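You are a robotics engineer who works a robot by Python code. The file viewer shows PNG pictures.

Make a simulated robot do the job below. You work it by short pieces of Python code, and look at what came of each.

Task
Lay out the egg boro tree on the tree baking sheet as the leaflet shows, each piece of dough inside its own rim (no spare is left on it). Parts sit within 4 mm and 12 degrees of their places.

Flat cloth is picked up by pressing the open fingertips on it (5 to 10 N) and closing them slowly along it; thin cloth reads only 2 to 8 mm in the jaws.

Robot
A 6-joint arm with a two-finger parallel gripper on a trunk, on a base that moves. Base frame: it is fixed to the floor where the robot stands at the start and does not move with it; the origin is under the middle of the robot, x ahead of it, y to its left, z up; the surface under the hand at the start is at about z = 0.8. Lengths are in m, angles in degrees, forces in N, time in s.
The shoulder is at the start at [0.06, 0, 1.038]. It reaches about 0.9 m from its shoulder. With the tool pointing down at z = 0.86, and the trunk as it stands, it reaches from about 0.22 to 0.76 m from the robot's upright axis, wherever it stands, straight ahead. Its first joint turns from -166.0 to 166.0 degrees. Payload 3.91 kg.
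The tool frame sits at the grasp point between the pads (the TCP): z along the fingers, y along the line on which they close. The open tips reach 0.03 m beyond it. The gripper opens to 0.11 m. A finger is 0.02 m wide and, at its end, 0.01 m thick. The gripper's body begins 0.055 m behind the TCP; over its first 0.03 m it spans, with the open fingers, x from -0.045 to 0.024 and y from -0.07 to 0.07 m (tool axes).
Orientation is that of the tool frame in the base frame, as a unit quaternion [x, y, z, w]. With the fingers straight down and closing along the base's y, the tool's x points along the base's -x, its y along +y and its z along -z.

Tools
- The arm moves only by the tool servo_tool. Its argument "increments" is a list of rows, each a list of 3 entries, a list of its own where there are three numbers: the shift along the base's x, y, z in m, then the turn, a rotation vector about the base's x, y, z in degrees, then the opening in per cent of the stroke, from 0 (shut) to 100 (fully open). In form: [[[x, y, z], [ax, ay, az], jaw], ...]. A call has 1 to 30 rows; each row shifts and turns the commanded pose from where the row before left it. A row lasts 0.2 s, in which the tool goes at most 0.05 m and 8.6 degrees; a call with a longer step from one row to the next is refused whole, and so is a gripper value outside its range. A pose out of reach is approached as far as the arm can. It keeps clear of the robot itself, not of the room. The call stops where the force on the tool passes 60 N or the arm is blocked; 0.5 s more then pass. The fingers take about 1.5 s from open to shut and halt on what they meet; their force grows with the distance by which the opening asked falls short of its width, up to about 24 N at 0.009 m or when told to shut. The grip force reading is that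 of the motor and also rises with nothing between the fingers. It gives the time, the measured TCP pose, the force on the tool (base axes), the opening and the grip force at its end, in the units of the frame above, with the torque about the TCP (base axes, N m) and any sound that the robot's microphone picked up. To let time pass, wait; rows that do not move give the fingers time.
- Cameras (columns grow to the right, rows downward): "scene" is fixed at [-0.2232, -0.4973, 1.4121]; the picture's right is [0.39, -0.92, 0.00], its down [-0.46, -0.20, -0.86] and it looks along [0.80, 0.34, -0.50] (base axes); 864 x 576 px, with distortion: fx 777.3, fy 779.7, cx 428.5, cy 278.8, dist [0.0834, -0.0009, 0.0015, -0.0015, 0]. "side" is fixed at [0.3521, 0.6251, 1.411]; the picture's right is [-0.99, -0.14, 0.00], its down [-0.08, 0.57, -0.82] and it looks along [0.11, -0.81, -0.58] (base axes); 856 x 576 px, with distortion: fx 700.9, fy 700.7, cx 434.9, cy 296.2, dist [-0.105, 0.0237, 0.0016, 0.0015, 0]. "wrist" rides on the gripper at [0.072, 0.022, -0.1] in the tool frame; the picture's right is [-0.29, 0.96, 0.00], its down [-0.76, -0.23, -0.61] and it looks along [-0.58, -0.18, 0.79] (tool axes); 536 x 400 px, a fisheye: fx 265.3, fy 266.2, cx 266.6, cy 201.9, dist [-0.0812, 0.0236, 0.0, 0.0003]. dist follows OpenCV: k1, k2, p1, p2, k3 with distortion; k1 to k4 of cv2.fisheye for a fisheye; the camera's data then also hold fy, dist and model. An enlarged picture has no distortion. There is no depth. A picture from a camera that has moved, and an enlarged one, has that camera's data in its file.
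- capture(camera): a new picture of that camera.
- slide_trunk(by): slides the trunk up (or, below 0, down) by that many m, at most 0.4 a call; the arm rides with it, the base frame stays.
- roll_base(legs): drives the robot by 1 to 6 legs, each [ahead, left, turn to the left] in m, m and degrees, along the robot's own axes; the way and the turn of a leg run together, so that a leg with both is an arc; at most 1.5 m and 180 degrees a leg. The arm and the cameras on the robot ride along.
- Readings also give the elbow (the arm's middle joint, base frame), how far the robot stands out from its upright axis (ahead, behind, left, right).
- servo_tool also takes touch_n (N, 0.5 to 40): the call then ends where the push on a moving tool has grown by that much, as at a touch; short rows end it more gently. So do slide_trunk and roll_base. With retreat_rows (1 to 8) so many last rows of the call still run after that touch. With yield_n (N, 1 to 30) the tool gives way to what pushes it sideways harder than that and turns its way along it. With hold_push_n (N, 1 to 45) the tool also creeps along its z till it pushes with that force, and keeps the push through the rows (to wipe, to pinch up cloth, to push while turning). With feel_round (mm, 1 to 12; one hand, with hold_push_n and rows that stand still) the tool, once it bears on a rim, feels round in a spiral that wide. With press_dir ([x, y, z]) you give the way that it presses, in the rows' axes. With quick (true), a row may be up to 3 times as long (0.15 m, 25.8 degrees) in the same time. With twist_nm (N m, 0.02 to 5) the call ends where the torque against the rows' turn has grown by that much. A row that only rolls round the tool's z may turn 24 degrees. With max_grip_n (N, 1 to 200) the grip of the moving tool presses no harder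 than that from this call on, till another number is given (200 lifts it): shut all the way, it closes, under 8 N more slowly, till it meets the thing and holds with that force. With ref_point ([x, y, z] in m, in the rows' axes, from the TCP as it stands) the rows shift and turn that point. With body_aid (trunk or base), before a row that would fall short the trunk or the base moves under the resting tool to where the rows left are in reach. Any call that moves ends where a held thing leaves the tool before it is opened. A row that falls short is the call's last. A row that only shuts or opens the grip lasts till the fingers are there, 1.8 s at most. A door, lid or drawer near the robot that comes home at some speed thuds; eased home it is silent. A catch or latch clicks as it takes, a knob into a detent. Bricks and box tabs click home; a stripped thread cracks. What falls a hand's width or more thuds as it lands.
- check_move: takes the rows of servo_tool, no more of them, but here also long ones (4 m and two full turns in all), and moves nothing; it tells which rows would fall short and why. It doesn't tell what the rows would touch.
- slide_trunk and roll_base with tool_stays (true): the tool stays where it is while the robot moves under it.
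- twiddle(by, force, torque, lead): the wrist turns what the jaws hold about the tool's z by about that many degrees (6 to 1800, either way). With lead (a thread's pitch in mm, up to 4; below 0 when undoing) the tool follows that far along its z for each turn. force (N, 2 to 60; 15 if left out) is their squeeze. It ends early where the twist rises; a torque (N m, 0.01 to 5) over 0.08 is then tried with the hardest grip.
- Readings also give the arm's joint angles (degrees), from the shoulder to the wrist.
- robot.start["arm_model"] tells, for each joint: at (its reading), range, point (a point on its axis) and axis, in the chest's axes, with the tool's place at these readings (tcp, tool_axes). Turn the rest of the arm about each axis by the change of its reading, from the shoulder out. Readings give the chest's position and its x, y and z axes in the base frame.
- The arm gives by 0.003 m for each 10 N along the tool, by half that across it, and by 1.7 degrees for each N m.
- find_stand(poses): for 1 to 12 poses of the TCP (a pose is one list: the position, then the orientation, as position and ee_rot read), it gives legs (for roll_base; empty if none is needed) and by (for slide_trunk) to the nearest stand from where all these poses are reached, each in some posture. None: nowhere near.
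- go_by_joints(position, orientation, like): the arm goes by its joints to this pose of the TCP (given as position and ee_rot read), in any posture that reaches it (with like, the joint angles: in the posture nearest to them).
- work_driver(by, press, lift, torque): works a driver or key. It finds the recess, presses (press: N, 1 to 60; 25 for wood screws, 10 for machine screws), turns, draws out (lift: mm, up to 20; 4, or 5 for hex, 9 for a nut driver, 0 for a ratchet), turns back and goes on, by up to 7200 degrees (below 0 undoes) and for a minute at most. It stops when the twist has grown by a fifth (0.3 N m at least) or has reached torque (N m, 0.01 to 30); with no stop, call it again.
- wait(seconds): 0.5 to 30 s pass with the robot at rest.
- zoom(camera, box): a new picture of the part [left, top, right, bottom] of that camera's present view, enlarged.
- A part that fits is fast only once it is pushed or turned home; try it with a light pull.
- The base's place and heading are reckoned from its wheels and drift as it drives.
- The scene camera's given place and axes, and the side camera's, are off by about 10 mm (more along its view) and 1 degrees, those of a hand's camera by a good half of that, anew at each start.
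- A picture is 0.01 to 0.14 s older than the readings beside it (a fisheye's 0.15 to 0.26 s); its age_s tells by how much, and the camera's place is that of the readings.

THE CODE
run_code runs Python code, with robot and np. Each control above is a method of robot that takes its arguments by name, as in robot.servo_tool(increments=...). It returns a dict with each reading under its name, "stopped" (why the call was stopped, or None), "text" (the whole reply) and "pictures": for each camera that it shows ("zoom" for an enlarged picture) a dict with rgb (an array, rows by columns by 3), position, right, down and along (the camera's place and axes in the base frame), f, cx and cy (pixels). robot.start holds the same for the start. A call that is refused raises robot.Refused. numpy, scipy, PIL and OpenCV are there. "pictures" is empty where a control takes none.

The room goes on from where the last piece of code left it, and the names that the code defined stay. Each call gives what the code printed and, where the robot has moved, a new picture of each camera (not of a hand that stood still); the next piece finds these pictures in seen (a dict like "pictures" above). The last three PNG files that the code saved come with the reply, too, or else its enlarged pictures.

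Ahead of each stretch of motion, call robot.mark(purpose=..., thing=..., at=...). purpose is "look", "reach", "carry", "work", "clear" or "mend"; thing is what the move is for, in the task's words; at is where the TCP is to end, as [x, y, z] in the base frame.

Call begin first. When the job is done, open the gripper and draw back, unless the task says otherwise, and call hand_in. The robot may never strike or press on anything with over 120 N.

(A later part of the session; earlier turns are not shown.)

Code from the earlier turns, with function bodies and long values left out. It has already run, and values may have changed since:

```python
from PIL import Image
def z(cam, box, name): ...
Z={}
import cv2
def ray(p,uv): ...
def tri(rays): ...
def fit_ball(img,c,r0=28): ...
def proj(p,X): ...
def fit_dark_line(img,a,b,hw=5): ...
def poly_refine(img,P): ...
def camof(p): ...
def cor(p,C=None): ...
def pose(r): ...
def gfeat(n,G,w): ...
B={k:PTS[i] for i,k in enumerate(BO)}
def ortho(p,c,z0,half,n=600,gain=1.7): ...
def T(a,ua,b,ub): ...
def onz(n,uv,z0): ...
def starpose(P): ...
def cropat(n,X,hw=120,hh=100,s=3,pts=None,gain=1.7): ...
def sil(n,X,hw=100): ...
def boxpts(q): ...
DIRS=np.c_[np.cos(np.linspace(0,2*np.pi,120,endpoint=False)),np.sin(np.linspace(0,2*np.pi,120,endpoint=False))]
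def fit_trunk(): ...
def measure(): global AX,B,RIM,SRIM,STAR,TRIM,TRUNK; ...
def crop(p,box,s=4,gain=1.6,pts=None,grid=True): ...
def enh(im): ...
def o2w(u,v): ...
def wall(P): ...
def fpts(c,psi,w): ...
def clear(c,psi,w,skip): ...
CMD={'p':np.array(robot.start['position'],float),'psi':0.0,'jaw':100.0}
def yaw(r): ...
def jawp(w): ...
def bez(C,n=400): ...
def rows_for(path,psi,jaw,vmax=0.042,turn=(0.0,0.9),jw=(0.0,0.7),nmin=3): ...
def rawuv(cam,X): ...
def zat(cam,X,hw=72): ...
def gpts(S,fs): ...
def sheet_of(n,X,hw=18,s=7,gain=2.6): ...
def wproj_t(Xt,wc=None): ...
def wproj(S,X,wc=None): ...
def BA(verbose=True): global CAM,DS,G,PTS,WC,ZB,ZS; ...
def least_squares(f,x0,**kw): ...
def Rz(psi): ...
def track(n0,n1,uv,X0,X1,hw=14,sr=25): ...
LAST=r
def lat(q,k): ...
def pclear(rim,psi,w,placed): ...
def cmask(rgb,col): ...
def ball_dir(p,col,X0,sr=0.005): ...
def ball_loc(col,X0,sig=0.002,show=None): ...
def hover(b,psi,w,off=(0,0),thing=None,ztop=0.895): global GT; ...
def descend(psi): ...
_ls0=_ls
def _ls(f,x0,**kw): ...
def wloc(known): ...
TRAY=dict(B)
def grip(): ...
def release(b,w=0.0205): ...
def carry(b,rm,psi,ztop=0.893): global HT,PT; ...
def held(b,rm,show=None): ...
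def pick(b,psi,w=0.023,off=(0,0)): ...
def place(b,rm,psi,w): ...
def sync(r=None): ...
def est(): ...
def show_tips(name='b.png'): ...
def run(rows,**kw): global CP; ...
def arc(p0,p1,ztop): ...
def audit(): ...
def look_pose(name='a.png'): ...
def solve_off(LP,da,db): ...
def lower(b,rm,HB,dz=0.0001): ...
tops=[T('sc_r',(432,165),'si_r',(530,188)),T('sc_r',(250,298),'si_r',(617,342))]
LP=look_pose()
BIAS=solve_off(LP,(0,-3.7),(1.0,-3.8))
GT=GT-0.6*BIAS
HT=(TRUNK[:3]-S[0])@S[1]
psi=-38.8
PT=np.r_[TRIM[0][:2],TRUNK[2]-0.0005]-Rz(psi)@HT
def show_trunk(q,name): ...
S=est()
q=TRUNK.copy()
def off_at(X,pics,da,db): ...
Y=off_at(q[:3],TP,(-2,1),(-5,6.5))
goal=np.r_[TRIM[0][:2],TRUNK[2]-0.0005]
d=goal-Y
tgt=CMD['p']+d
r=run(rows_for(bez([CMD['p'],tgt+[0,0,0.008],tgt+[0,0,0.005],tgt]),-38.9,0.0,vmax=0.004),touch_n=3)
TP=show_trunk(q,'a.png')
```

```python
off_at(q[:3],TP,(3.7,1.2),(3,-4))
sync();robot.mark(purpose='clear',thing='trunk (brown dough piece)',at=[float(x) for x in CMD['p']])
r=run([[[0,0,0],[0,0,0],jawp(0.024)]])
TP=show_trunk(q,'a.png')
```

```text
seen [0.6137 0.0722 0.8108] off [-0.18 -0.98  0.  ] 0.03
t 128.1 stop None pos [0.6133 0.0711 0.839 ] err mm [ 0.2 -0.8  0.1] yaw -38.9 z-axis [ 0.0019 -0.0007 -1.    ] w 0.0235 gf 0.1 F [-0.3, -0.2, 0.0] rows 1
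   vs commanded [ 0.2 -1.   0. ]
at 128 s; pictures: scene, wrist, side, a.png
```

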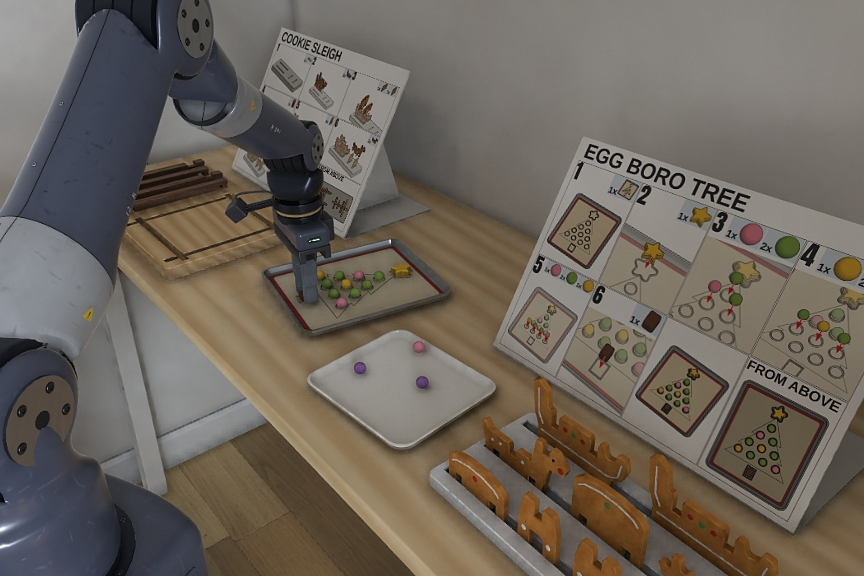

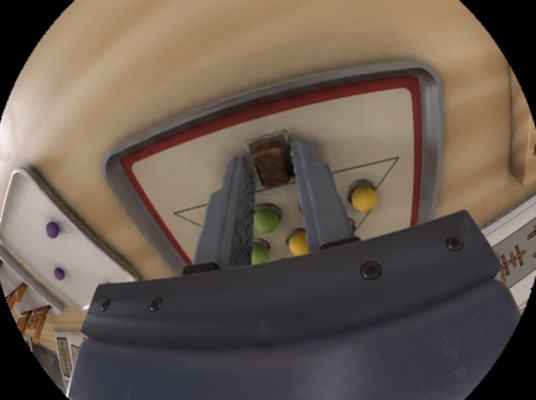

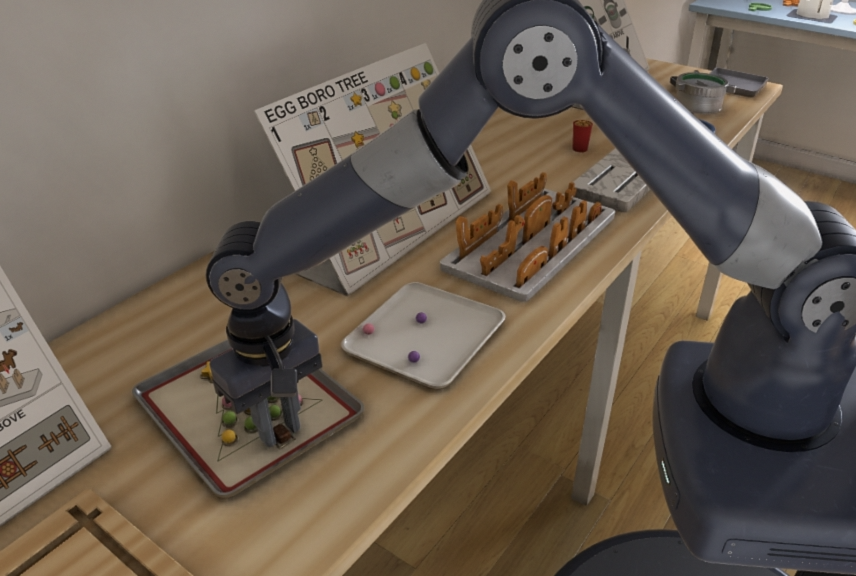

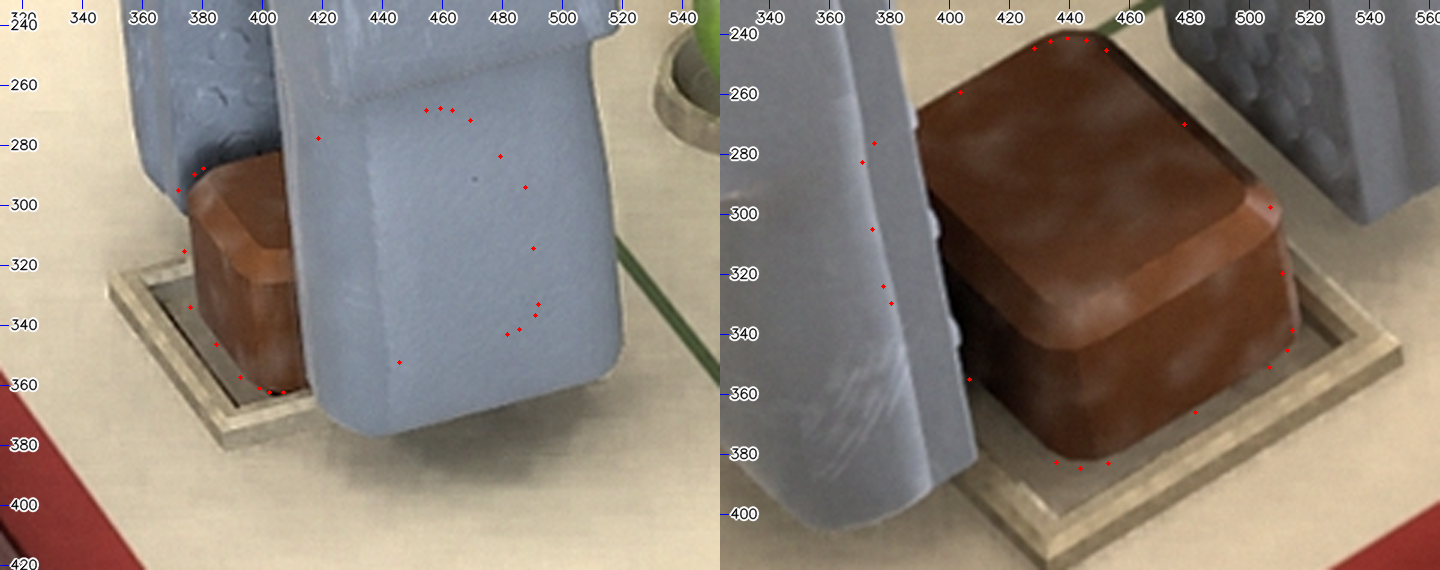

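```python
sync();p0=CMD['p'].copy();tgt=np.array([0.49,0.06,1.02])
rows=rows_for(np.r_[[p0],bez([p0+[0,0,0.015],p0+[0,0,0.09],p0+[-0.02,0,0.13],tgt])],CMD['psi'],100.0,vmax=0.038,jw=(0.2,0.9))
robot.mark(purpose='clear',thing='egg boro tree',at=[float(x) for x in tgt])
r=run(rows)
audit()
Z['sc_f']=zat('scene',TRIM[0],60);Z['si_f']=zat('side',TRIM[0],60)
TS={n:sil(n,q[:3]) for n in ('sc_f','si_f')}
def f_(x): 
    qq=q.copy();qq[:3]+=x[:3]*1e-3;qq[3]+=x[3]
    return np.concatenate([(proj(cor(Z[n]),boxpts(qq))@DIRS.T).max(0)-(TS[n]@DIRS.T).max(0) for n in TS])
s=_ls0(f_,[.1,.1,.1,.1]);print('trunk off mm, deg',s.x,np.sqrt(np.mean(s.fun**2)))
for k in TRAY:
    X_,a_=ball_loc(k[0],B[k]);print(k,np.round((X_-B[k])*1e3,2),a_)
for cam,box,n in (('scene',[270,230,440,343],'a.png'),('side',[170,345,335,460],'b.png')):
    p=robot.zoom(camera=cam,box=box)['pictures']['zoom'];Image.fromarray(np.clip(p['rgb']*1.5,0,255).astype(np.uint8)).save(n)
top=np.array([SRIM[0][0]-0.0004,SRIM[0][1]+0.0004,ZS+0.0112])
pts=top+0.008*np.array([[np.cos(np.radians(AX+36+72*k)),np.sin(np.radians(AX+36+72*k)),0] for k in range(5)])
Image.fromarray(np.hstack([cropat(zat(c,SRIM[0],60),SRIM[0]+[0,0,0.005],120,95,3,pts=pts) for c in ('scene','side')])).save('c.png')
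```

```text
t 131.1 stop None pos [0.4897 0.0595 1.0197] err mm [-0.3 -0.5 -0.3] yaw -38.9 z-axis [ 0.0019 -0.0007 -1.    ] w 0.1099 gf 0.0 F [-0.3, 0.7, -0.5] rows 10
   vs commanded [-0.3 -0.6 -0.3]
r11 g [ 0.4   0.01 -0.04] [360, 360]
r21 p [ 0.78  0.3  -0.23] [360, 360]
r22 g [-0.56 -0.17  0.02] [350, 360]
r31 g [-0.1  -0.68  0.02] [330, 350]
r32 y [ 0.42  0.91 -0.22] [360, 360]
r33 g [1.53 0.17 0.  ] [360, 360]
r42 g [ 0.87 -0.43 -0.06] [360, 360]
r43 g [-0.57  0.46  0.07] [360, 360]
r44 p [-0.12  0.6  -0.23] [360, 350]
r41 y [ 0.91 -0.05 -0.18] [360, 360]
trunk off mm, deg [ 0.1371 -0.7809 -0.1685  0.2364] 0.541896682324039
p1 [ 0.09  0.01 -0.11] [360, 360]
v1 [-0.03 -0.06 -0.11] [360, 350]
v2 [-0.06 -0.03 -0.11] [360, 350]
at 131 s; pictures: scene, wrist, side, a.png, b.png, c.png
```

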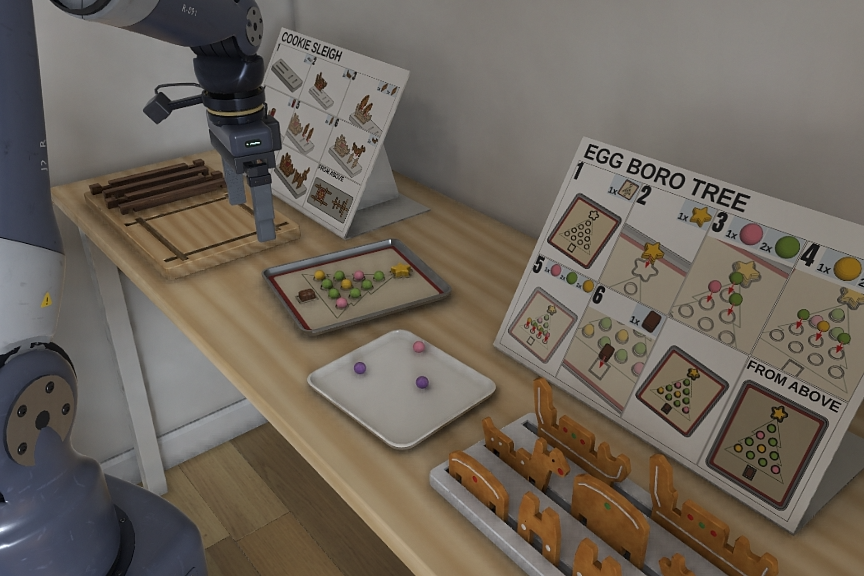

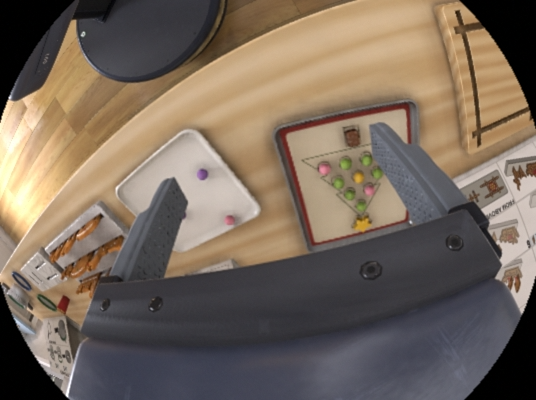

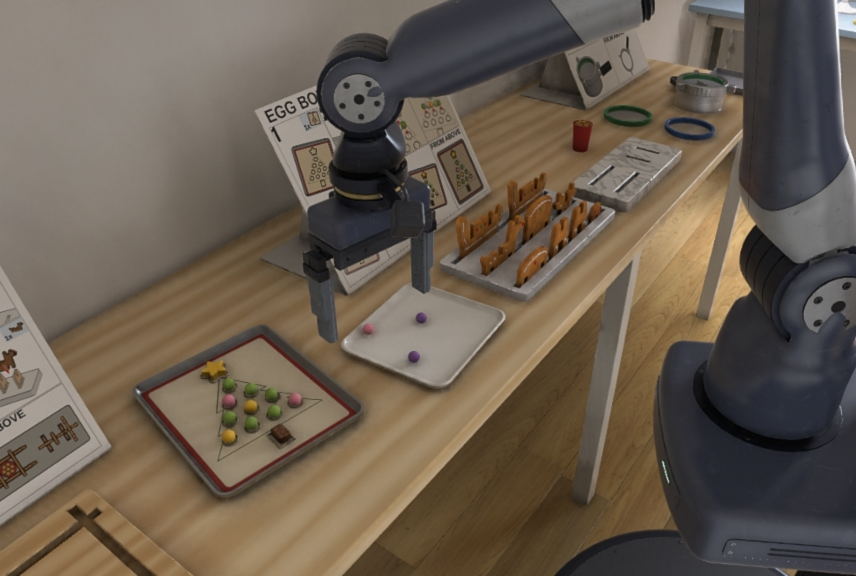

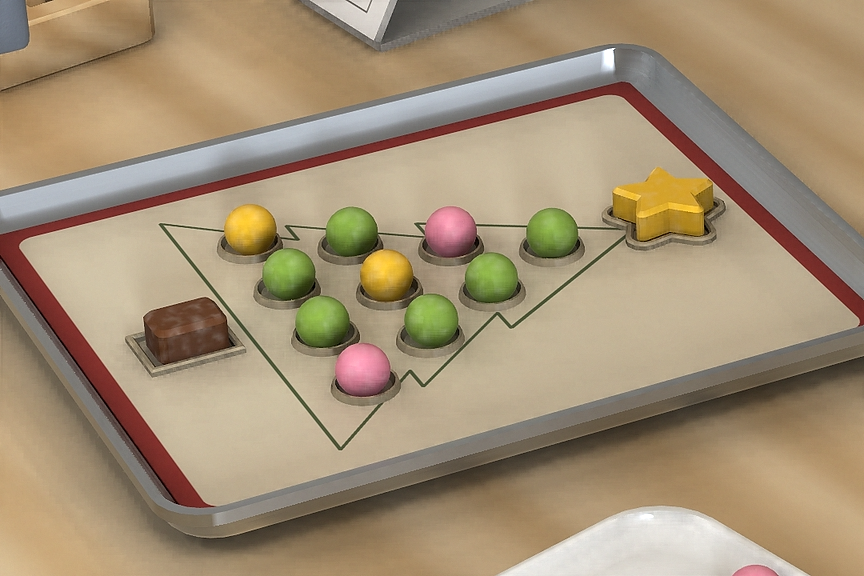

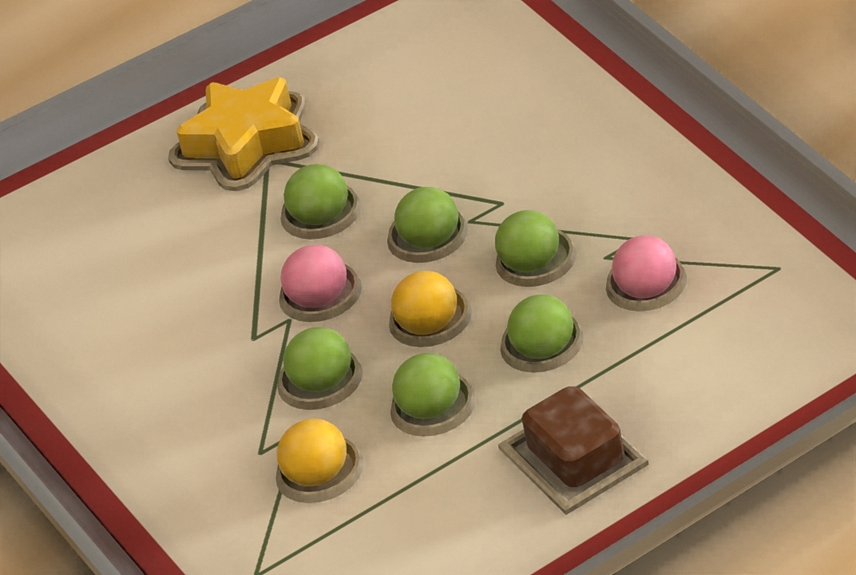

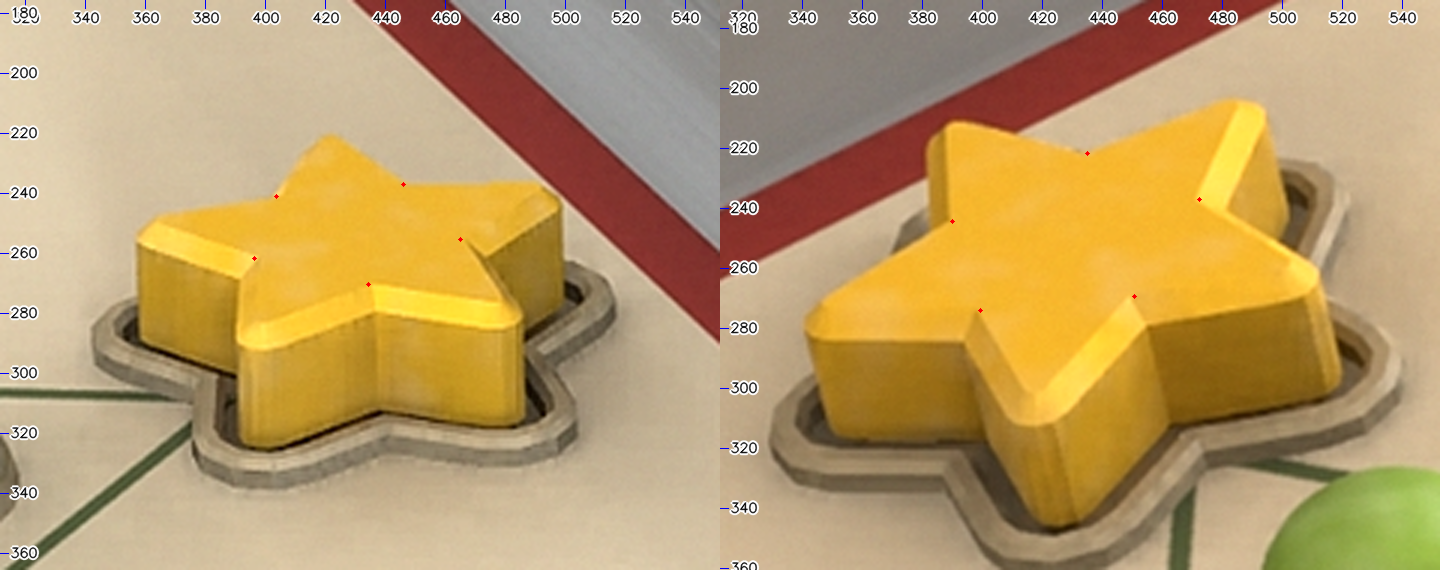

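Request:
hand_in()

```text
Handed in.
```

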